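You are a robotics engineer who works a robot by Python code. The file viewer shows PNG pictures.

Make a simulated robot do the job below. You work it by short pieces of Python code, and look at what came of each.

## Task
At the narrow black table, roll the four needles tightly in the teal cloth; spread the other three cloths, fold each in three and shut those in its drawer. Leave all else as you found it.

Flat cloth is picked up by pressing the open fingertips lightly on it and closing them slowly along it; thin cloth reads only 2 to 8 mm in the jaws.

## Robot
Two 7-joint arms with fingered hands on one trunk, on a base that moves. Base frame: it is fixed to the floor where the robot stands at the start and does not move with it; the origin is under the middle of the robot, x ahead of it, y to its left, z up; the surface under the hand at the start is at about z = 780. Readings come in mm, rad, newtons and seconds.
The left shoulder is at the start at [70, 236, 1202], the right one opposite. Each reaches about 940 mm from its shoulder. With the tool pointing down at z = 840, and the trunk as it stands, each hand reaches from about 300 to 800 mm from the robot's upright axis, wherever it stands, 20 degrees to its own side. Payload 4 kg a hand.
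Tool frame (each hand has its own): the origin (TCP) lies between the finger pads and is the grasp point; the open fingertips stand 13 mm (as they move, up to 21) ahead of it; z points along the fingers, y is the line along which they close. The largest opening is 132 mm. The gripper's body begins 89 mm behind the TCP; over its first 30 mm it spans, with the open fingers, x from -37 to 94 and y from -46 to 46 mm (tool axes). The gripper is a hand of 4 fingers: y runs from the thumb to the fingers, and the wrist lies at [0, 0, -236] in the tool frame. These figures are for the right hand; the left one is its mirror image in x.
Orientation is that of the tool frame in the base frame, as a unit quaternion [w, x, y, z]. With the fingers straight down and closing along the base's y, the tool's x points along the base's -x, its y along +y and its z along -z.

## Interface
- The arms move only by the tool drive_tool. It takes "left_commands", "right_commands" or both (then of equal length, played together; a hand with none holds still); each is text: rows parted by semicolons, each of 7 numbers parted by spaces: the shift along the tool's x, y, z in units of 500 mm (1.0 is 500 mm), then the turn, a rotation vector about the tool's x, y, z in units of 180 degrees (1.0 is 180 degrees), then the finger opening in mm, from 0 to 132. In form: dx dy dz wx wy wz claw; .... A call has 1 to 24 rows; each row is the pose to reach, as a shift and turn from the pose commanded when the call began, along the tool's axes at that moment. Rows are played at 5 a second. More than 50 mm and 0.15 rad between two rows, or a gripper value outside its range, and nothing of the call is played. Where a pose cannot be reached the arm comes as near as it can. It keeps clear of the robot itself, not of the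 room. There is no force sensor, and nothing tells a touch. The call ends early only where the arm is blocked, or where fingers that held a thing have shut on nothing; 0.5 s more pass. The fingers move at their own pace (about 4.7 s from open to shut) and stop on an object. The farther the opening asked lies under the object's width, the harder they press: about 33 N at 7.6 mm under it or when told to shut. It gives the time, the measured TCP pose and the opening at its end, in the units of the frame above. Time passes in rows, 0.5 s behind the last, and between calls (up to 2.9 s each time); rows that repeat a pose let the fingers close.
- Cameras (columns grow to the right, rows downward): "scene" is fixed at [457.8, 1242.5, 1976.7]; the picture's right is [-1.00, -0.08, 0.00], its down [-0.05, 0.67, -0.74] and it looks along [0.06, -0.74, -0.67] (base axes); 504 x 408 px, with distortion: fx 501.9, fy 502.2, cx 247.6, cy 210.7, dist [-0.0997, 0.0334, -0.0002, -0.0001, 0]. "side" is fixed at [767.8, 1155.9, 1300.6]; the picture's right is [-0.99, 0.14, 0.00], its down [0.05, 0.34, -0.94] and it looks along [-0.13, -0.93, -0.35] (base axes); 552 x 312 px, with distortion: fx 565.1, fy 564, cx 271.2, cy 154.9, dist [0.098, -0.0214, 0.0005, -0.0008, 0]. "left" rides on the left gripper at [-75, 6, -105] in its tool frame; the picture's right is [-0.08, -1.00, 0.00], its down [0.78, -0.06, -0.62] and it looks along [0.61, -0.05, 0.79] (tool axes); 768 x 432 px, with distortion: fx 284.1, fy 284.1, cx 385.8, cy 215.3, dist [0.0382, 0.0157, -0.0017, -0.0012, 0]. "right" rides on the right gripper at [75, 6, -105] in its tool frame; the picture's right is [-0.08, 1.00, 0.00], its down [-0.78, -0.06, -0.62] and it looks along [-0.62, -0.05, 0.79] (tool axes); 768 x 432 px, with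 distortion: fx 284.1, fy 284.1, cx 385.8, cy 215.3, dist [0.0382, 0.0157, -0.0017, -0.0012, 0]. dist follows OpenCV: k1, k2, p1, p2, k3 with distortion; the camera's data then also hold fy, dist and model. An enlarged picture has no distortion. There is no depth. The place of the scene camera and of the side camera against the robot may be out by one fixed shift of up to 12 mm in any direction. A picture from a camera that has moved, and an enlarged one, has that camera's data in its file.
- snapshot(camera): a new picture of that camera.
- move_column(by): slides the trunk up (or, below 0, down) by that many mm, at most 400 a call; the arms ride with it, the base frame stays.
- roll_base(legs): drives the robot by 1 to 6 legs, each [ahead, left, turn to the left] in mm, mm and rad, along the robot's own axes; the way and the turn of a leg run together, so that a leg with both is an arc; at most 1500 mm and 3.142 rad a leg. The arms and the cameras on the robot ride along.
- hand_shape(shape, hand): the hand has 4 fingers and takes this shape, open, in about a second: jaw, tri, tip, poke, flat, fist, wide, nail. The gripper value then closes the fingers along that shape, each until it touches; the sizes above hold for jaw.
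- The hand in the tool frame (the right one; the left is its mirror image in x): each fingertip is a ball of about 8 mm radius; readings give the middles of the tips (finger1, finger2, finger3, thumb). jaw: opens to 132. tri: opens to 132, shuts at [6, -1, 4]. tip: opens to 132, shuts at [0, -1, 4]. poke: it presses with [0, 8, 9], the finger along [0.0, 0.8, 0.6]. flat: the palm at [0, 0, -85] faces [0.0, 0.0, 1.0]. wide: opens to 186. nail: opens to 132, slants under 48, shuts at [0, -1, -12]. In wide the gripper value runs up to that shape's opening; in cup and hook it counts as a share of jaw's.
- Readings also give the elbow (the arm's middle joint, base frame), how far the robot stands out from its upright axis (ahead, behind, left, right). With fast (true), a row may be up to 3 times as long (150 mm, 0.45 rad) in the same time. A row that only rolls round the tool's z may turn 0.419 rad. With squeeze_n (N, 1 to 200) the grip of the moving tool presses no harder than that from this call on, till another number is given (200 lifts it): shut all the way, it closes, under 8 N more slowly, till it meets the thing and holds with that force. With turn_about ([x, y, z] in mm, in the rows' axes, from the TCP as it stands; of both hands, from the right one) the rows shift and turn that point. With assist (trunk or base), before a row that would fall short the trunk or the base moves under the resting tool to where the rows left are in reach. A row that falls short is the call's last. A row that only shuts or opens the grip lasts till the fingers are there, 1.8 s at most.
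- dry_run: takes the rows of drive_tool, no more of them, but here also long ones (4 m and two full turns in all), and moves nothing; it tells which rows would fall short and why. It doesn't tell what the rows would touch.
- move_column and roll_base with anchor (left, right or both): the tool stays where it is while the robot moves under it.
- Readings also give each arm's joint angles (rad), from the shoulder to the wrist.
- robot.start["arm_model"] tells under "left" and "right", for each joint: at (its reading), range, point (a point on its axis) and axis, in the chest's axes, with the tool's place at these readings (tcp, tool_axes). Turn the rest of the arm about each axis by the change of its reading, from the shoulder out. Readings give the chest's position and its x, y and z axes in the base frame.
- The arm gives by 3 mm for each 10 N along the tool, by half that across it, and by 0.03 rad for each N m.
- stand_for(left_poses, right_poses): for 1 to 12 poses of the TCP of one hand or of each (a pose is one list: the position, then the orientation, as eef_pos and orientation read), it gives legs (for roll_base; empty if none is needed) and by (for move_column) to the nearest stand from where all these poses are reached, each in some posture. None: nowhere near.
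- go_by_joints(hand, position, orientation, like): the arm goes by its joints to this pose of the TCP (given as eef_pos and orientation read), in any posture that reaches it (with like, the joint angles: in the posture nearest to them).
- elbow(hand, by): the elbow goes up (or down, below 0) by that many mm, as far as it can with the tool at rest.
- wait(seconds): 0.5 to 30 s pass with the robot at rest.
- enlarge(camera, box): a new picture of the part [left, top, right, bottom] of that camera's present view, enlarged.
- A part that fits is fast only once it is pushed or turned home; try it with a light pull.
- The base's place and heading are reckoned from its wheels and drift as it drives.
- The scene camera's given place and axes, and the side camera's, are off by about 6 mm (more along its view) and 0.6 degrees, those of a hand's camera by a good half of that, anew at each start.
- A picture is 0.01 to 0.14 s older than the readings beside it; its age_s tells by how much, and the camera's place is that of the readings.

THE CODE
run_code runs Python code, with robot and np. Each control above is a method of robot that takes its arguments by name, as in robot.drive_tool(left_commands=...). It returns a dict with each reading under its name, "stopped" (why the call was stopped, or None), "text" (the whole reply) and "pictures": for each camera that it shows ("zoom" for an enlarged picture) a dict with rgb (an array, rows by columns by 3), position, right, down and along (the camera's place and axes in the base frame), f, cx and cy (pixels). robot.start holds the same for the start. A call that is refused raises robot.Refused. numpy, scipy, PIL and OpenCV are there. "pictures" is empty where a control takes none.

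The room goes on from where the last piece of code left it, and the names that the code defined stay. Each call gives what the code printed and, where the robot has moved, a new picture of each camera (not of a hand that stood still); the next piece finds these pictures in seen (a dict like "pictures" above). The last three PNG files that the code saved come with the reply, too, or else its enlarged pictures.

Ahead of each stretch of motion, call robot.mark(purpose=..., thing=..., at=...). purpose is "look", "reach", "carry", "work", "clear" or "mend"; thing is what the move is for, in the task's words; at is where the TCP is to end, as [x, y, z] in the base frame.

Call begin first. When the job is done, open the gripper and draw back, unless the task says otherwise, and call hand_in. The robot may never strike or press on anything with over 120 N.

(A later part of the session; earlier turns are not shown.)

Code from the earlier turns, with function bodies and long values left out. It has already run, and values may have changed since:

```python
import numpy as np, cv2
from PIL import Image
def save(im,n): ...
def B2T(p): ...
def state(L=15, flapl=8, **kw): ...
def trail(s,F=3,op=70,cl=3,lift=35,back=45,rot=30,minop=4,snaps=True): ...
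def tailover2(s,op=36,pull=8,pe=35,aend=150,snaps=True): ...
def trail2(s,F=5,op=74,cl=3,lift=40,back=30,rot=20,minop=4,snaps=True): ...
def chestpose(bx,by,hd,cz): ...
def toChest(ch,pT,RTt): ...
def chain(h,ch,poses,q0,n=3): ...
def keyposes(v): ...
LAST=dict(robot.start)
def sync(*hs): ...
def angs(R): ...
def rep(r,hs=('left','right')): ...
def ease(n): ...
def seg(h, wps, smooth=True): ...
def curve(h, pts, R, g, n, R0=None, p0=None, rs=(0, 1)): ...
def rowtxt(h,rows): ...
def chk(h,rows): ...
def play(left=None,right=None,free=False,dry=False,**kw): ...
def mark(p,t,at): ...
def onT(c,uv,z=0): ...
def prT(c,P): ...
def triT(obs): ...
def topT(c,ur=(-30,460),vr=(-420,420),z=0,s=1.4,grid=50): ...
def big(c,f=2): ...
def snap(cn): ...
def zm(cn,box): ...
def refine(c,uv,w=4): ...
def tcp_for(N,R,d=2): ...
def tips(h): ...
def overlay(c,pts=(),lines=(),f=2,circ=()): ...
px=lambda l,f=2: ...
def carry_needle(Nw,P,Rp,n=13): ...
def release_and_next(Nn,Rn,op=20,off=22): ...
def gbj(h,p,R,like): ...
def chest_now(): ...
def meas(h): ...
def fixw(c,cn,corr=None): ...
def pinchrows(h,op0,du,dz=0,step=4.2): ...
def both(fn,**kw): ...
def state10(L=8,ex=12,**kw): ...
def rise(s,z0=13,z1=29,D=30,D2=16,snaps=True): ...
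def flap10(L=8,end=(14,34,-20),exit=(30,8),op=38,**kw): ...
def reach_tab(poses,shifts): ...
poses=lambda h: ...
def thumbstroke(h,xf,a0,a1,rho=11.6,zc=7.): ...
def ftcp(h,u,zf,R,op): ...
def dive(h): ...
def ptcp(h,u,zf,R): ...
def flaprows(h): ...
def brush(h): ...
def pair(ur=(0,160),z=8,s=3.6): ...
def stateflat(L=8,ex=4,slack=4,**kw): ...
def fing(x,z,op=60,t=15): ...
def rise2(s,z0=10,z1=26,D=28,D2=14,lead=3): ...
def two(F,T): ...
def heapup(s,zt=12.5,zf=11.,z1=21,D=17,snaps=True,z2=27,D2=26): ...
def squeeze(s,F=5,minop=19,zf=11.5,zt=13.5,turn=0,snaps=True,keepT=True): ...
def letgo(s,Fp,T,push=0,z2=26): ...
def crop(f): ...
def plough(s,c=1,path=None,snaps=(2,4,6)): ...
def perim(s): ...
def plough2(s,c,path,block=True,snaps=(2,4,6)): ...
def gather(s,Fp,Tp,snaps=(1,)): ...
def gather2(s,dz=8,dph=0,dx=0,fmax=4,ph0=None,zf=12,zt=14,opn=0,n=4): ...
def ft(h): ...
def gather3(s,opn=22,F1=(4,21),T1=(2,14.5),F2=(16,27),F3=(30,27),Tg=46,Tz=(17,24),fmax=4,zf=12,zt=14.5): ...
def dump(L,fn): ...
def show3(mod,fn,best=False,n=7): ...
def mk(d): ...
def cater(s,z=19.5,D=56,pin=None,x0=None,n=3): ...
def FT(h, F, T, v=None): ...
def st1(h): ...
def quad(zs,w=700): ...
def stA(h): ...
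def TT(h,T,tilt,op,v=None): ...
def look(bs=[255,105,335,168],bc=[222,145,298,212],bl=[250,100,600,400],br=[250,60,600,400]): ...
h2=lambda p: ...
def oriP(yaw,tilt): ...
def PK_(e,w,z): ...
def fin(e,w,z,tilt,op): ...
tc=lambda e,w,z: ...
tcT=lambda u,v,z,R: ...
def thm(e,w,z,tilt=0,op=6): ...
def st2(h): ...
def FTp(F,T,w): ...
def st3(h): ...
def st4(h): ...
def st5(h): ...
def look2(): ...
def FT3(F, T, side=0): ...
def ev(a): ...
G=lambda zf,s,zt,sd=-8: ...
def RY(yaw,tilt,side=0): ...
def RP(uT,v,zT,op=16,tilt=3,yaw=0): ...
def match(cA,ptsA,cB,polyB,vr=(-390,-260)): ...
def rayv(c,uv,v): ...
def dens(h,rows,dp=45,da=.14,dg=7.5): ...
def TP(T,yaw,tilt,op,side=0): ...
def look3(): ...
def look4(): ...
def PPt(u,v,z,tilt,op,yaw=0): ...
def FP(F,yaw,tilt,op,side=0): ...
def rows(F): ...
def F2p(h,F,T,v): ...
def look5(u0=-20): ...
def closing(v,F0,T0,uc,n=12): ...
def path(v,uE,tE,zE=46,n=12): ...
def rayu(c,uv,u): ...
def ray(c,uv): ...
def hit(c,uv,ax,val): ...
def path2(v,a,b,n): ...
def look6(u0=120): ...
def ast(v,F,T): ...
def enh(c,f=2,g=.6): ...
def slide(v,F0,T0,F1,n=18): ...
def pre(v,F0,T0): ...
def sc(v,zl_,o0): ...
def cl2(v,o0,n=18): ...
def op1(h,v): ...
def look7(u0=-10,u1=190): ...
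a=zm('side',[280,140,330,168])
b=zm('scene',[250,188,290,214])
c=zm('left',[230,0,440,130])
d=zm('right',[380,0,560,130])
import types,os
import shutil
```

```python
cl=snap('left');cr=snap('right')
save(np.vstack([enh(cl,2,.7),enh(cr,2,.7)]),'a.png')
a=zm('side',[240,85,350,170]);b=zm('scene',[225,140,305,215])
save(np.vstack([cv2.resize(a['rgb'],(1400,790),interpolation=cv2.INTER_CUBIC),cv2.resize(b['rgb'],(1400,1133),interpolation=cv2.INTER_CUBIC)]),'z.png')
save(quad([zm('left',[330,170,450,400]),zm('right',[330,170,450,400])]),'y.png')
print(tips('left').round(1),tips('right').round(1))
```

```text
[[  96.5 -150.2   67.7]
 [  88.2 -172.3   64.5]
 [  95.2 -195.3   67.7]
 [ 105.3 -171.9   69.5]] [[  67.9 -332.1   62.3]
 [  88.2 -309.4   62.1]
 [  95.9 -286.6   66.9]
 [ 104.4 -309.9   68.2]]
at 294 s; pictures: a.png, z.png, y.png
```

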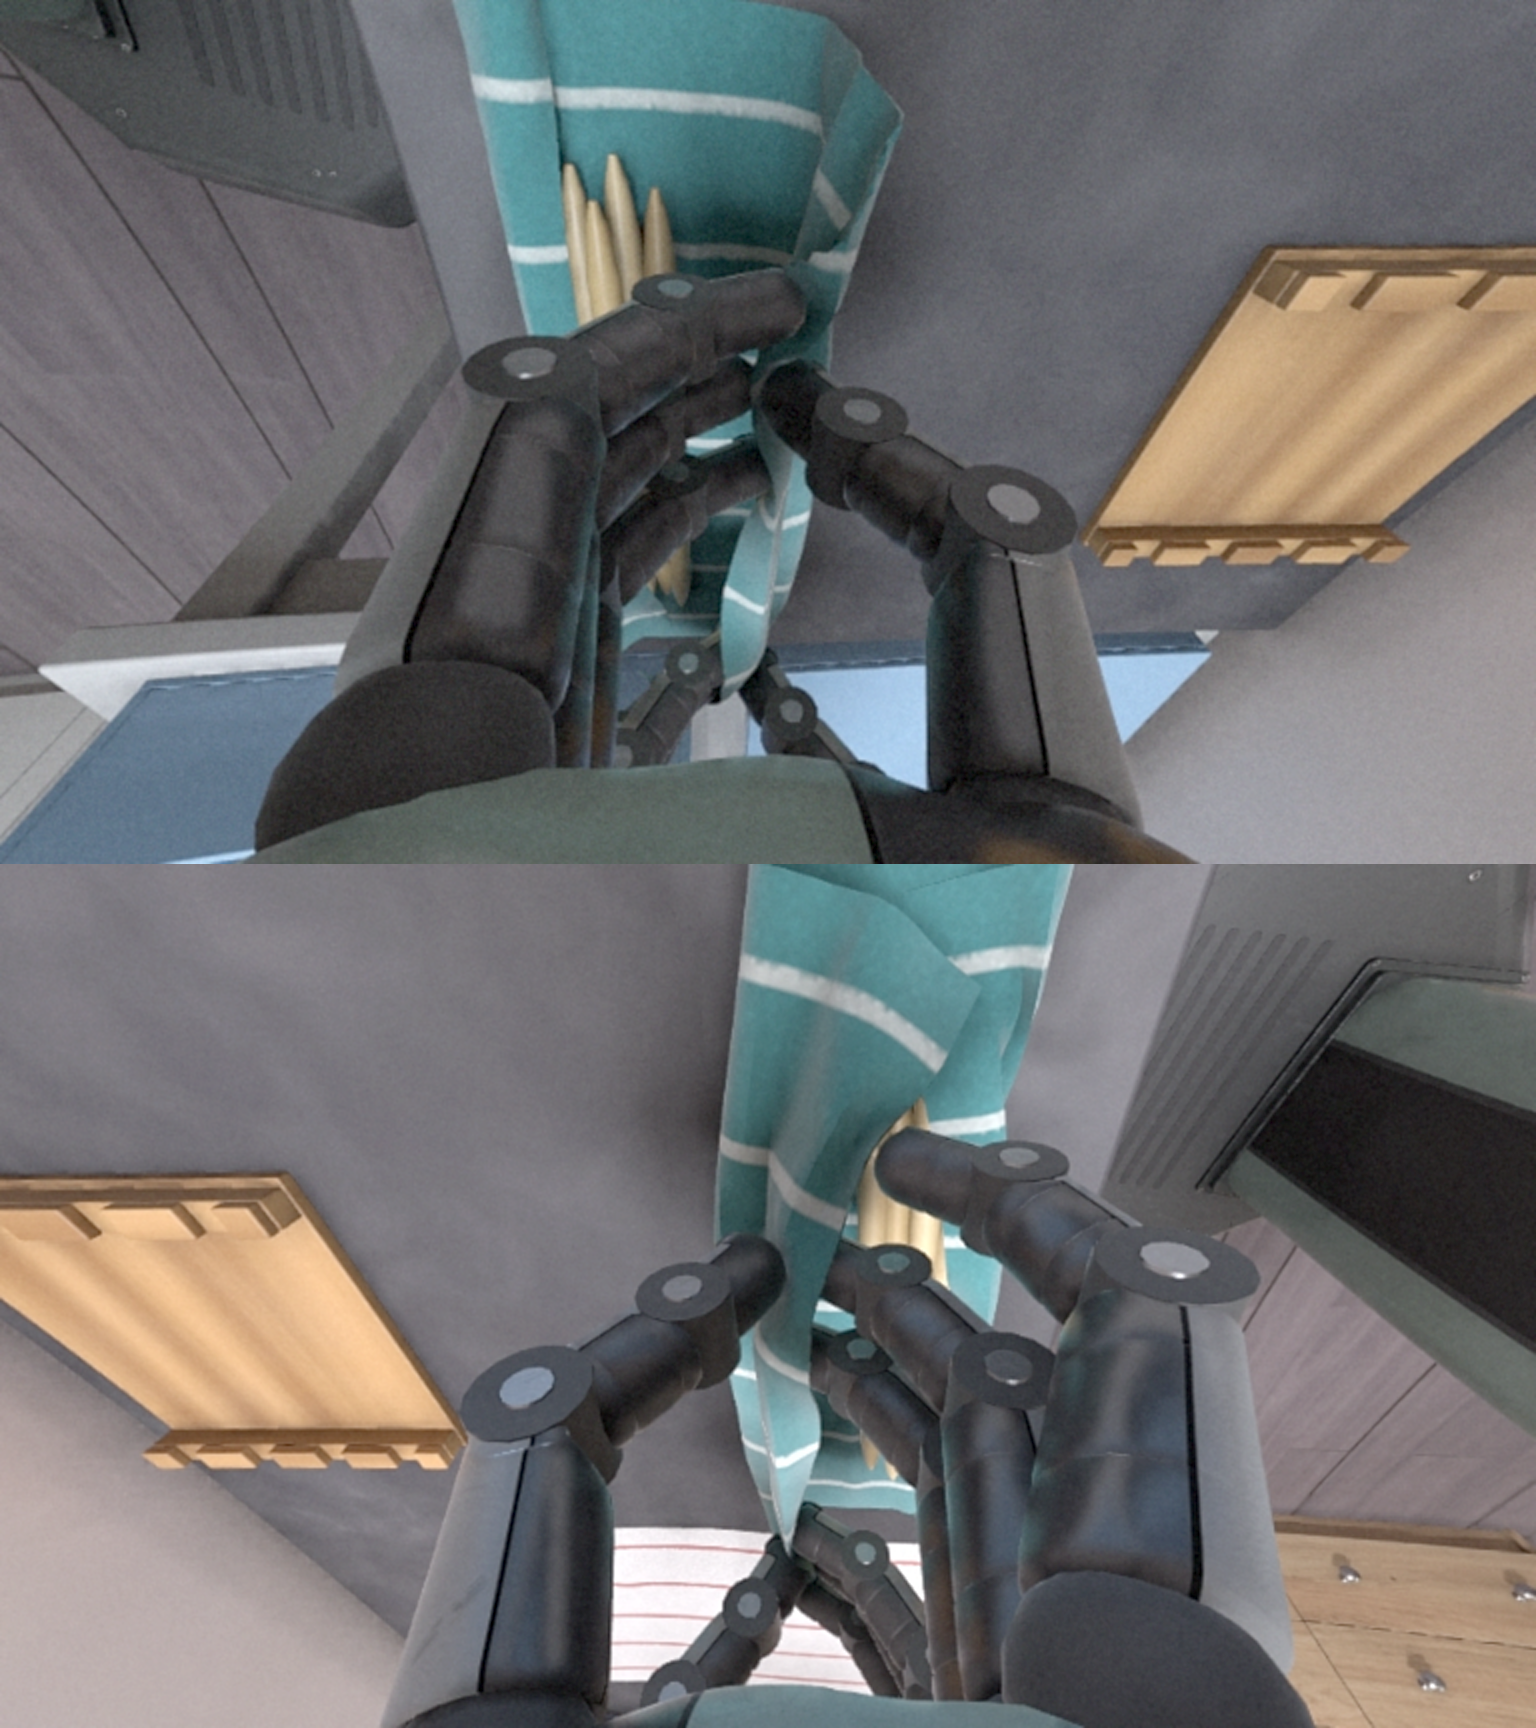

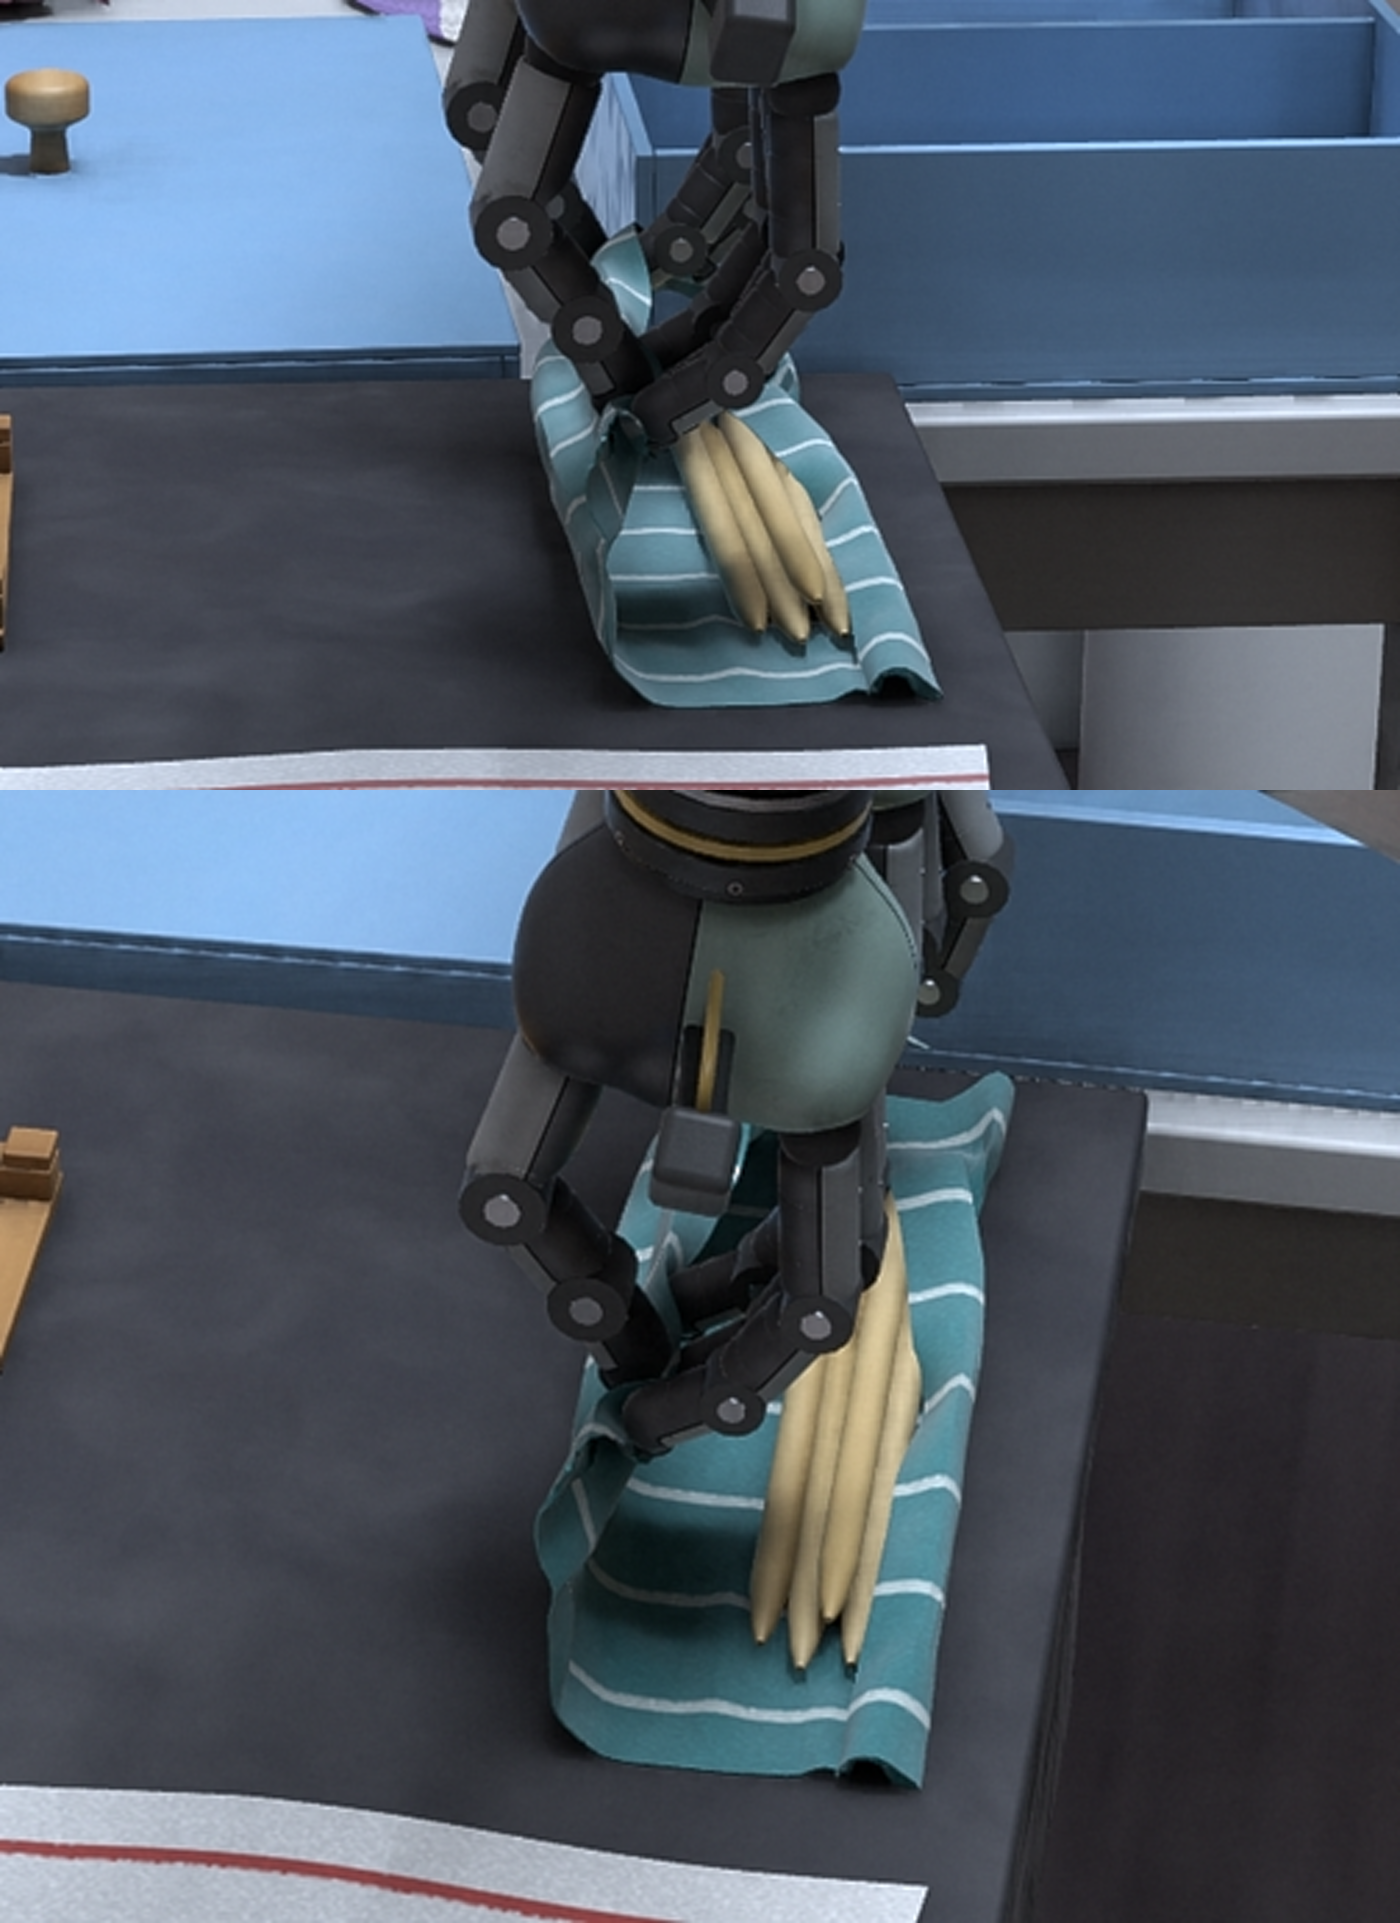

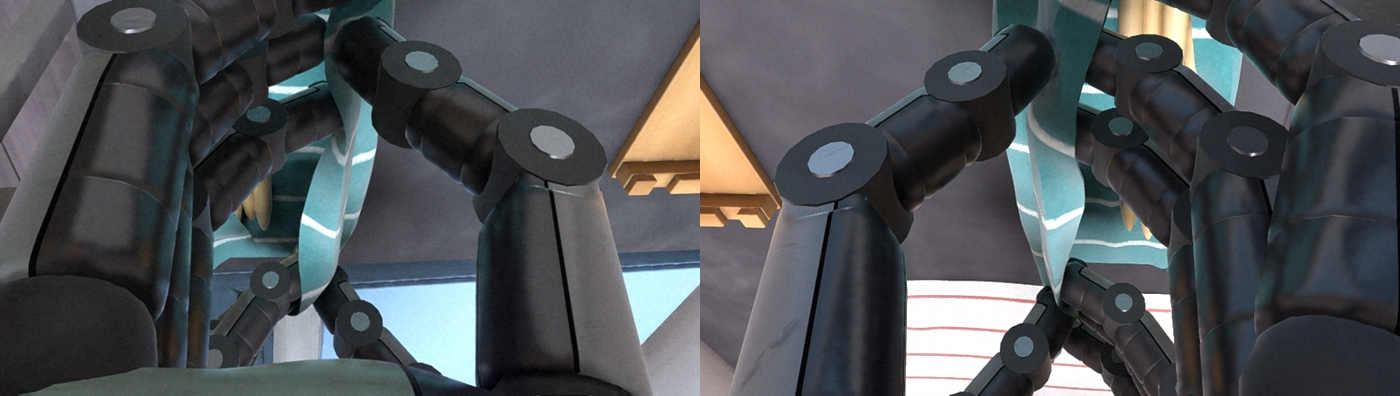

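```python
src=r'''
import numpy as np, cv2
class S3:
    def __init__(s,X,needles,L=17,t=1.6,mcc=.6,mcn=.45,mnn=.35,mf=1.0,mt=.3,ky=.16,wn=.06,w=6e-4,th0=None):
        s.x=np.array(X,float);s.N=len(s.x);s.l0=np.hypot(*np.diff(s.x,axis=0).T).mean();s.t=t;s.w=w*s.l0;s.B=w*L**3;s.mu=dict(cc=mcc,cn=mcn,nn=mnn,f=mf,t=mt)
        s.n=np.array([[a,b,0] for a,b in needles],float).reshape(-1,3);s.M=len(s.n);s.r=4.;s.wn=wn;s.ty=ky*s.l0
        s.th0=np.zeros(s.N-2) if th0 is None else np.array(th0,float)
        s.h={};s.lam={};s.frames=[];s.F={};s.pin={};s.Fm=0
    # digit: (x,z,a,kind) a = angle (deg) of the link from the vertical, >0 leans to +x going up ; kind +1: nail on the +x side, -1: on the -x side, 0: none
    def caps(s,h):
        x,z,a,k=h[:4];a=np.radians(a);p=np.array([x,z]);d=np.array([np.sin(a),np.cos(a)]);b=k*np.array([np.cos(a),-np.sin(a)])
        out=[(p,p+55*d,8.)]
        if k: out.append((p+7.3*b-6.8*d,p+7.3*b+10*d,.8))
        return out
    def near(s,P,lim):
        x=s.x;e=x[1:]-x[:-1];d=P[:,None]-x[None,:-1];tt=np.clip((d*e).sum(2)/(e*e).sum(1),0,1);dv=d-tt[...,None]*e;ds=np.hypot(dv[...,0],dv[...,1]);return tt,dv,ds
    def step(s,hn,pin=None):
        N,M=s.N,s.M;D=2*N+3*M;x=s.x;n=s.n;t=s.t;mg=2.5;R=s.r
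        Jn=[];Jt=[];G=[];U=[];MU=[];K=[];ID=[];FG=[]
        def add(k,g,mu,kk,ids,u=None,fg=None):
            a=np.zeros((k,D));b=np.zeros((k,D));Jn.append(a);Jt.append(b);G.append(g);MU.append(np.full(k,mu));K.append(np.full(k,kk));ID.extend(ids);U.append(np.zeros(k) if u is None else u);FG.extend([fg]*k);return a,b,np.arange(k)
        def put(a,b,r,col,nr,w=1.):
            a[r,col]+=w*nr[:,0];a[r,col+1]+=w*nr[:,1];b[r,col]+=-w*nr[:,1];b[r,col+1]+=w*nr[:,0]
        up=lambda k:np.tile([0.,1.],(k,1))
        i=np.where(x[:,1]<t/2+mg)[0];a,b,r=add(len(i),x[i,1]-t/2,s.mu['t'],8.,[('g',q) for q in i]);put(a,b,r,2*i,up(len(i)))
        e=x[1:]-x[:-1];tt,dv,ds=s.near(x,0)
        ii=np.arange(N)[:,None]-np.arange(N-1)[None]-.5;ds[np.abs(ii)<2]=99
        lm=(ds<t+mg);lm[:,1:]&=ds[:,1:]<ds[:,:-1];lm[:,:-1]&=ds[:,:-1]<=ds[:,1:]
        i,j=np.where(lm)
        if len(i):
            nr=dv[i,j]/ds[i,j,None];a,b,r=add(len(i),ds[i,j]-t,s.mu['cc'],8.,[('c',q,w//4) for q,w in zip(i,j)])
            put(a,b,r,2*i,nr);put(a,b,r,2*j,nr,-(1-tt[i,j]));put(a,b,r,2*j+2,nr,-tt[i,j])
        def sel(tt,ds,lim):
            lm=ds<lim;lm[:,1:]&=tt[:,1:]>0
            k=(tt>=1);k[:,:-1]&=tt[:,1:]>0;k[:,-1]=False;return np.where(lm&~k)
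        if M:
            tt,dv,ds=s.near(n[:,:2],0);i,j=sel(tt,ds,R+t/2+mg)
            if len(i):
                nr=dv[i,j]/ds[i,j,None];a,b,r=add(len(i),ds[i,j]-R-t/2,s.mu['cn'],15.,[('n',q,w) for q,w in zip(i,j)])
                put(a,b,r,2*N+3*i,nr);put(a,b,r,2*j,nr,-(1-tt[i,j]));put(a,b,r,2*j+2,nr,-tt[i,j]);b[r,2*N+3*i+2]-=1
            dv=n[:,None,:2]-n[None,:,:2];ds=np.hypot(dv[...,0],dv[...,1]);i,j=np.where(np.triu(ds<2*R+mg,1))
            if len(i):
                nr=dv[i,j]/ds[i,j,None];a,b,r=add(len(i),ds[i,j]-2*R,s.mu['nn'],20.,[('m',q,w) for q,w in zip(i,j)]);put(a,b,r,2*N+3*i,nr);put(a,b,r,2*N+3*j,nr,-1);b[r,2*N+3*j+2]-=1;b[r,2*N+3*i+2]-=1
            i=np.where(n[:,1]<R+mg)[0]
            if len(i):
                a,b,r=add(len(i),n[i,1]-R,s.mu['t'],20.,[('h',q) for q in i]);put(a,b,r,2*N+3*i,up(len(i)));b[r,2*N+3*i+2]-=1
        for k,h in hn.items():
            h0=s.h.get(k,h);dph=-np.radians(h[2]-h0[2])
            for fi,((p,q,rr),(p2,q2,_)) in enumerate(zip(s.caps(h0),s.caps(h))):
                for P,rad,isn in((x,t/2,0),(n[:,:2],R,1)):
                    e1=q-p;tt=np.clip((P-p)@e1/(e1@e1),0,1);dv=P-p-tt[:,None]*e1;ds=np.hypot(*dv.T);i=np.where((ds<rr+rad+mg)&((tt>0)|(isn>0)))[0]
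                    if not len(i):continue
                    nr=dv[i]/ds[i,None];mv=(p2-p)+tt[i,None]*((q2-q)-(p2-p));tg=np.c_[-nr[:,1],nr[:,0]]
                    a,b,r=add(len(i),ds[i]-rr-rad-(mv*nr).sum(1),s.mu['f'],3.,[('f',k,fi,isn,w) for w in i],-(mv*tg).sum(1)-rr*dph,k)
                    put(a,b,r,(2*N+3*i) if isn else 2*i,nr)
                    if isn:b[r,2*N+3*i+2]-=1
                tt,dv,ds=s.near(p[None],0);i,j=sel(tt,ds,rr+t/2+mg)
                if len(j):
                    nr=-dv[0,j]/ds[0,j,None];mv=p2-p;tg=np.c_[-nr[:,1],nr[:,0]]
                    a,b,r=add(len(j),ds[0,j]-rr-t/2-nr@mv,s.mu['f'],3.,[('e',k,fi,w) for w in j],-tg@mv-rr*dph,k)
                    put(a,b,r,2*j,nr,1-tt[0,j]);put(a,b,r,2*j+2,nr,tt[0,j])
        Jn=np.vstack(Jn);Jt=np.vstack(Jt);G=np.concatenate(G);U=np.concatenate(U);MU=np.concatenate(MU);K=np.concatenate(K)
        ln=np.hypot(*e.T);u=e/ln[:,None];r=np.arange(N-1);Js=np.zeros((N-1,D));Ja=np.zeros((N-1,D))
        for c in(0,1):
            Js[r,2*r+c]=-u[:,c];Js[r,2*r+2+c]=u[:,c];v=(-u[:,1],u[:,0])[c]/ln;Ja[r,2*r+c]=-v;Ja[r,2*r+2+c]=v
        an=np.arctan2(u[:,1],u[:,0]);th=(np.diff(an)+np.pi)%(2*np.pi)-np.pi;Jb=Ja[1:]-Ja[:-1];kb=s.B/s.l0;ks=20.
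        s.th0=np.clip(s.th0,th-s.ty,th+s.ty)
        damp=np.r_[np.full(2*N,s.w/1.2),np.tile([s.wn/1.2,s.wn/1.2,s.wn/3],M)]
        H0=ks*Js.T@Js+kb*Jb.T@Jb+np.diag(damp)+(Ja.T*(np.abs(getattr(s,'T',np.zeros(N-1)))*ln+.002))@Ja
        f0=-ks*Js.T@(ln-s.l0)-kb*Jb.T@(th-s.th0);f0[1:2*N:2]-=s.w;f0[2*N+1::3]-=s.wn
        for i,p in (pin or {}).items():
            for c in(0,1):H0[2*i+c,2*i+c]+=5;f0[2*i+c]+=5*(p[c]-x[i,c])
        dq=getattr(s,'dq',np.zeros(D))*.7;lam=np.array([s.lam.get(k,0.) for k in ID]);ep=.01
        act=(G+Jn@dq<0)|(lam>0)
        for it in range(14):
            ut=U+Jt@dq;wt=MU*lam/np.maximum(np.abs(ut)*(1 if it else .2),ep);ka=K*act
            m=(ka>0)|(wt>0);A=Jn[m];Bq=Jt[m]
            H=H0+(A.T*ka[m])@A+(Bq.T*wt[m])@Bq
            dq=np.linalg.solve(H,f0-A.T@(ka*G)[m]-Bq.T@(wt*U)[m])
            g=G+Jn@dq;l2=np.maximum(-g,0)*ka;lam=.5*lam+.5*l2;act=g<0
        mx=np.abs(dq).max()
        if mx>1.8:dq*=1.8/mx
        s.dq=dq;s.T=.5*getattr(s,'T',0)+.5*ks*(ln+Js@dq-s.l0)
        s.lam={k:l for k,l in zip(ID,lam) if l>1e-7};F={}
        for k,l in zip(FG,lam):
            if k:F[k]=F.get(k,0)+l
        s.F=F;s.Fm=max([s.Fm]+list(F.values()));s.x=x+dq[:2*N].reshape(N,2);s.n=n+dq[2*N:].reshape(M,3);s.h={k:np.array(v,float) for k,v in hn.items()}
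    def go(s,tg={},pin=None,st=.6,nmin=1,fz=None):
        h0={k:v.copy() for k,v in s.h.items()}
        for k in tg:
            if k not in h0:h0[k]=np.array(tg[k],float)
        p0={i:s.x[i].copy() for i in (pin or {})}
        n=int(max([nmin]+[np.abs((np.array(v)-h0[k])*[1,1,.3,0]).max()/st for k,v in tg.items()]+[np.abs(np.array(pin[i])-p0[i]).max()/st for i in p0]))
        for i in range(1,n+1):
            hn={k:h0[k]+(np.array(tg[k])-h0[k])*i/n if k in tg else h0[k].copy() for k in h0}
            s.step(hn,{j:p0[j]+(np.array(pin[j])-p0[j])*i/n for j in p0})
    def rest(s,n=30):s.go({},nmin=n)
    def drop(s,*ks):
        for k in ks or list(s.h):s.h.pop(k)
    def c(s):return s.n[:,:2].mean(0)
    def wind(s):
        w=[]
        for n in s.n:
            d=s.x-n[:2];a=np.unwrap(np.arctan2(d[:,1],d[:,0]));w.append(np.degrees(a[-1]-a[0]))
        return np.array(w)
    def box(s):
        m=s.x[:,1]>s.t*2+2;P=s.x[m] if m.any() else s.x;return P[:,0].min()-s.t/2,P[:,0].max()+s.t/2,s.x[:,1].max()+s.t/2
    def snap(s,txt='',W=230,H=150,sc=2.):
        im=np.full((H,W,3),255,np.uint8);cx=s.c()[0]
        f=lambda p:(int(((p[0]-cx)*sc+W/2)*16),int((H-16-p[1]*sc)*16))
        cv2.line(im,(0,H-16),(W,H-16),(0,0,0),1);cv2.line(im,(0,0),(0,H),(180,180,180),1)
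        for k,h in s.h.items():
            for p,q,r in s.caps(h):cv2.line(im,f(p),f(q),(190,190,190) if r>2 else (90,90,90),int(2*r*sc),cv2.LINE_AA,4)
        for p in s.n:cv2.circle(im,f(p),int(s.r*sc*16),(210,170,90),-1,cv2.LINE_AA,4)
        cv2.polylines(im,[np.array([f(p) for p in s.x],np.int32)],False,(0,130,130),2,cv2.LINE_AA,4);cv2.circle(im,f(s.x[0]),40,(255,0,0),-1,cv2.LINE_AA,4)
        cv2.putText(im,f'{txt} w{s.wind().min():.0f} x{cx:.0f} F{s.Fm:.0f}',(3,12),0,.4,(0,0,200),1);s.frames.append(im);s.Fm=0
def resample(P,l0=4.,Len=None):
    P=np.array(P,float);d=np.r_[0,np.cumsum(np.hypot(*np.diff(P,axis=0).T))];q=np.arange(0,Len or d[-1],l0);return np.c_[np.interp(q,d,P[:,0]),np.interp(q,d,P[:,1])]
def sheet(rows,n=7):
    out=[]
    for fr in rows:
        fr=list(fr)
        while len(fr)%n:fr.append(fr[0]*0+255)
        for i in range(0,len(fr),n):out.append(np.hstack(fr[i:i+n]))
    return np.vstack(out)
'''
open('sim3.py','w').write(src)
import importlib,sim3,copy,time;importlib.reload(sim3)
from sim3 import S3,resample
def arc(c,r,a0,a1,n=14): a=np.radians(np.linspace(a0,a1,n));return np.c_[c[0]+r*np.cos(a),c[1]+r*np.sin(a)]
def sleeve(extra=0,top=True,**k):
    t=k.get('t',1.6);r=4+t/2+.2;z=r+t/2
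    nd=[(i*8.1,z) for i in range(4)]
    P=[(24,z+r),*arc((0,z),r,90,270),*arc((24.3+extra,z+t/2+.1),r+t/2+.1,-90,90),*arc((0,z),r+t+.2,90,150),(-22,t/2),(-250,t/2)]
    s=S3(resample(P,4,229),nd,**k);s.rest(50);return s
def platen(s,dz,dist,nb=3,pitch=23,ph=0,snaps=3,x0=None):
    a,b,hh=s.box();z=s.n[:,1].max()+4+2*s.t+8-dz;x=(s.n[:,0].min() if x0 is None else x0)
    H=lambda x,z:{f'b{i}':(x-i*pitch,z,ph,0) for i in range(nb)}
    s.go(H(x,max(hh+9,z+3)));s.go(H(x,z));s.snap('on')
    for i in range(1,snaps+1): s.go(H(x+dist*i/snaps,z));s.snap()
    s.go(H(x+dist,z+12),st=1);s.drop();s.rest(25);s.snap('free')
t0=time.time();rows_=[]
for mt,ex,dz in((.3,0,1),(.2,0,1),(.3,10,1),(.3,0,-1)):
    s=sleeve(ex,mt=mt);s.snap(f'mt{mt} e{ex}');platen(s,dz,130,snaps=4);rows_.append(s.frames)
save(sim3.sheet(rows_),'sim.png');print(time.time()-t0)
```

```text
5.035024642944336
at 294 s; pictures: sim.png
```

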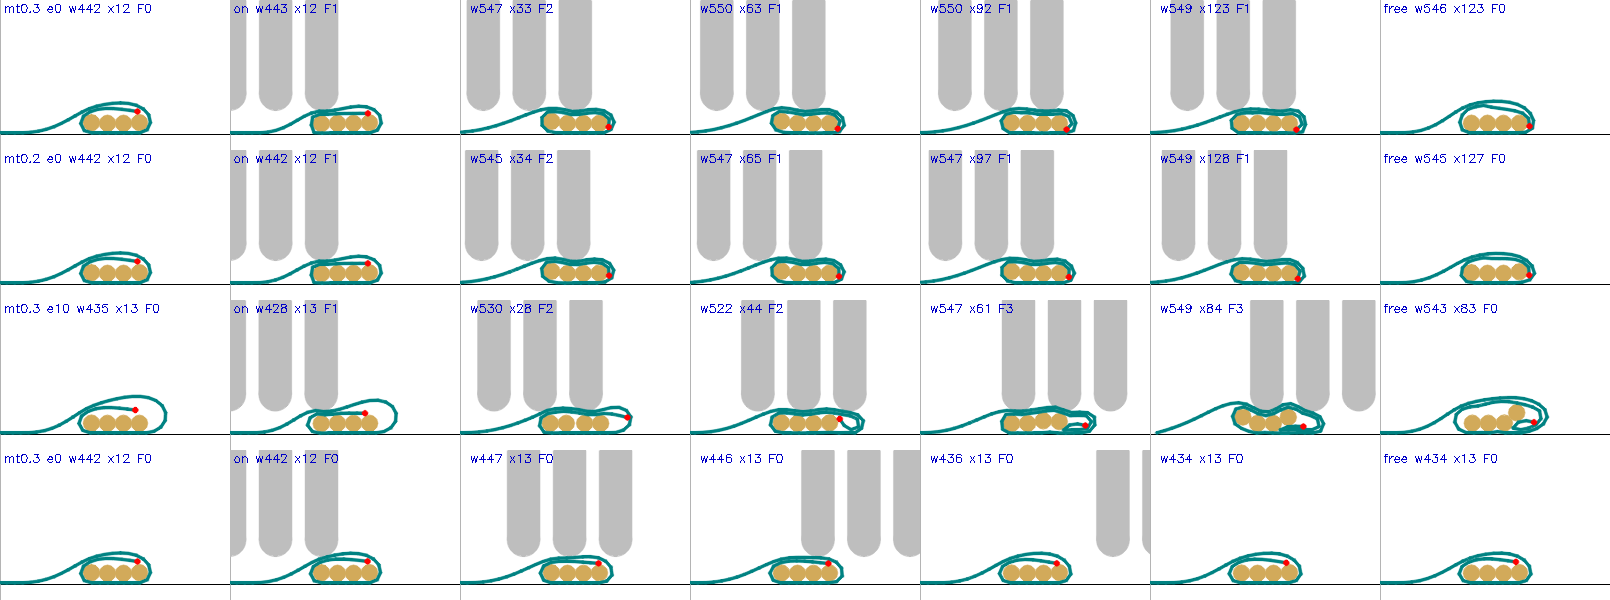

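```python
fs=sorted(os.listdir('pics'))
import json
Zs=[]
for f_ in fs:
    if f_.endswith('_zoom.json'):
        j=json.load(open('pics/'+f_))
        pos=j.get('position')
        if pos is not None and abs(pos[1]-1155.9)<20: Zs.append(f_[:-5])
print(len(Zs),Zs)
def contact(names,w=320,n=5):
    ims=[]
    for nm in names:
        im=np.array(Image.open('pics/'+nm+'.png').convert('RGB'));im=cv2.resize(im,(w,int(w*im.shape[0]/im.shape[1])),interpolation=cv2.INTER_AREA).copy();cv2.putText(im,nm[:3],(3,14),0,.5,(255,255,0),1);ims.append(im)
    H=max(i.shape[0] for i in ims);ims=[np.pad(i,((0,H-i.shape[0]),(0,0),(0,0))) for i in ims]
    while len(ims)%n: ims.append(ims[0]*0)
    return np.vstack([np.hstack(ims[i:i+n]) for i in range(0,len(ims),n)])
k=len(Zs)
save(contact(Zs[:k//2]),'a.png');save(contact(Zs[k//2:]),'b.png')
```

```text
125 ['003_zoom', '005_zoom', '008_zoom', '009_zoom', '011_zoom', '014_zoom', '017_zoom', '027_zoom', '029_zoom', '033_zoom', '038_zoom', '045_zoom', '050_zoom', '055_zoom', '060_zoom', '065_zoom', '074_zoom', '078_zoom', '081_zoom', '084_zoom', '094_zoom', '097_zoom', '100_zoom', '103_zoom', '105_zoom', '111_zoom', '115_zoom', '120_zoom', '125_zoom', '129_zoom', '132_zoom', '135_zoom', '138_zoom', '144_zoom', '149_zoom', '153_zoom', '154_zoom', '160_zoom', '165_zoom', '175_zoom', '182_zoom', '189_zoom', '195_zoom', '200_zoom', '207_zoom', '216_zoom', '224_zoom', '228_zoom', '230_zoom', '234_zoom', '237_zoom', '244_zoom', '250_zoom', '253_zoom', '261_zoom', '266_zoom', '273_zoom', '276_zoom', '285_zoom', '290_zoom', '296_zoom', '306_zoom', '315_zoom', '316_zoom', '319_zoom', '328_zoom', '337_zoom', '346_zoom', '355_zoom', '362_zoom', '366_zoom', '374_zoom', '381_zoom', '386_zoom', '395_zoom', '403_zoom', '412_zoom', '414_zoom', '419_zoom',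 '425_zoom', '431_zoom', '437_zoom', '443_zoom', '452_zoom', '454_zoom', '461_zoom', '469_zoom', '475_zoom', '487_zoom', '495_zoom', '501_zoom', '509_zoom', '517_zoom', '525_zoom', '533_zoom', '538_zoom', '546_zoom', '554_zoom', '562_zoom', '570_zoom', '583_zoom', '586_zoom', '596_zoom', '599_zoom', '610_zoom', '618_zoom', '623_zoom', '631_zoom', '635_zoom', '637_zoom', '643_zoom', '647_zoom', '652_zoom', '656_zoom', '662_zoom', '666_zoom', '671_zoom', '675_zoom', '679_zoom', '691_zoom', '697_zoom', '703_zoom', '710_zoom', '714_zoom', '720_zoom']
at 294 s; pictures: none, as the robot has not moved
```

```python
print(os.getcwd(),Image.open('a.png').size,Image.open('b.png').size)
save(contact(Zs[20:55]),'sheet1.png');save(contact(Zs[55:90]),'sheet2.png');save(contact(Zs[90:125]),'sheet3.png')
```

```text
/workdir/runs/start0 (1600, 2366) (1600, 2366)
at 294 s; pictures: sheet1.png, sheet2.png, sheet3.png
```

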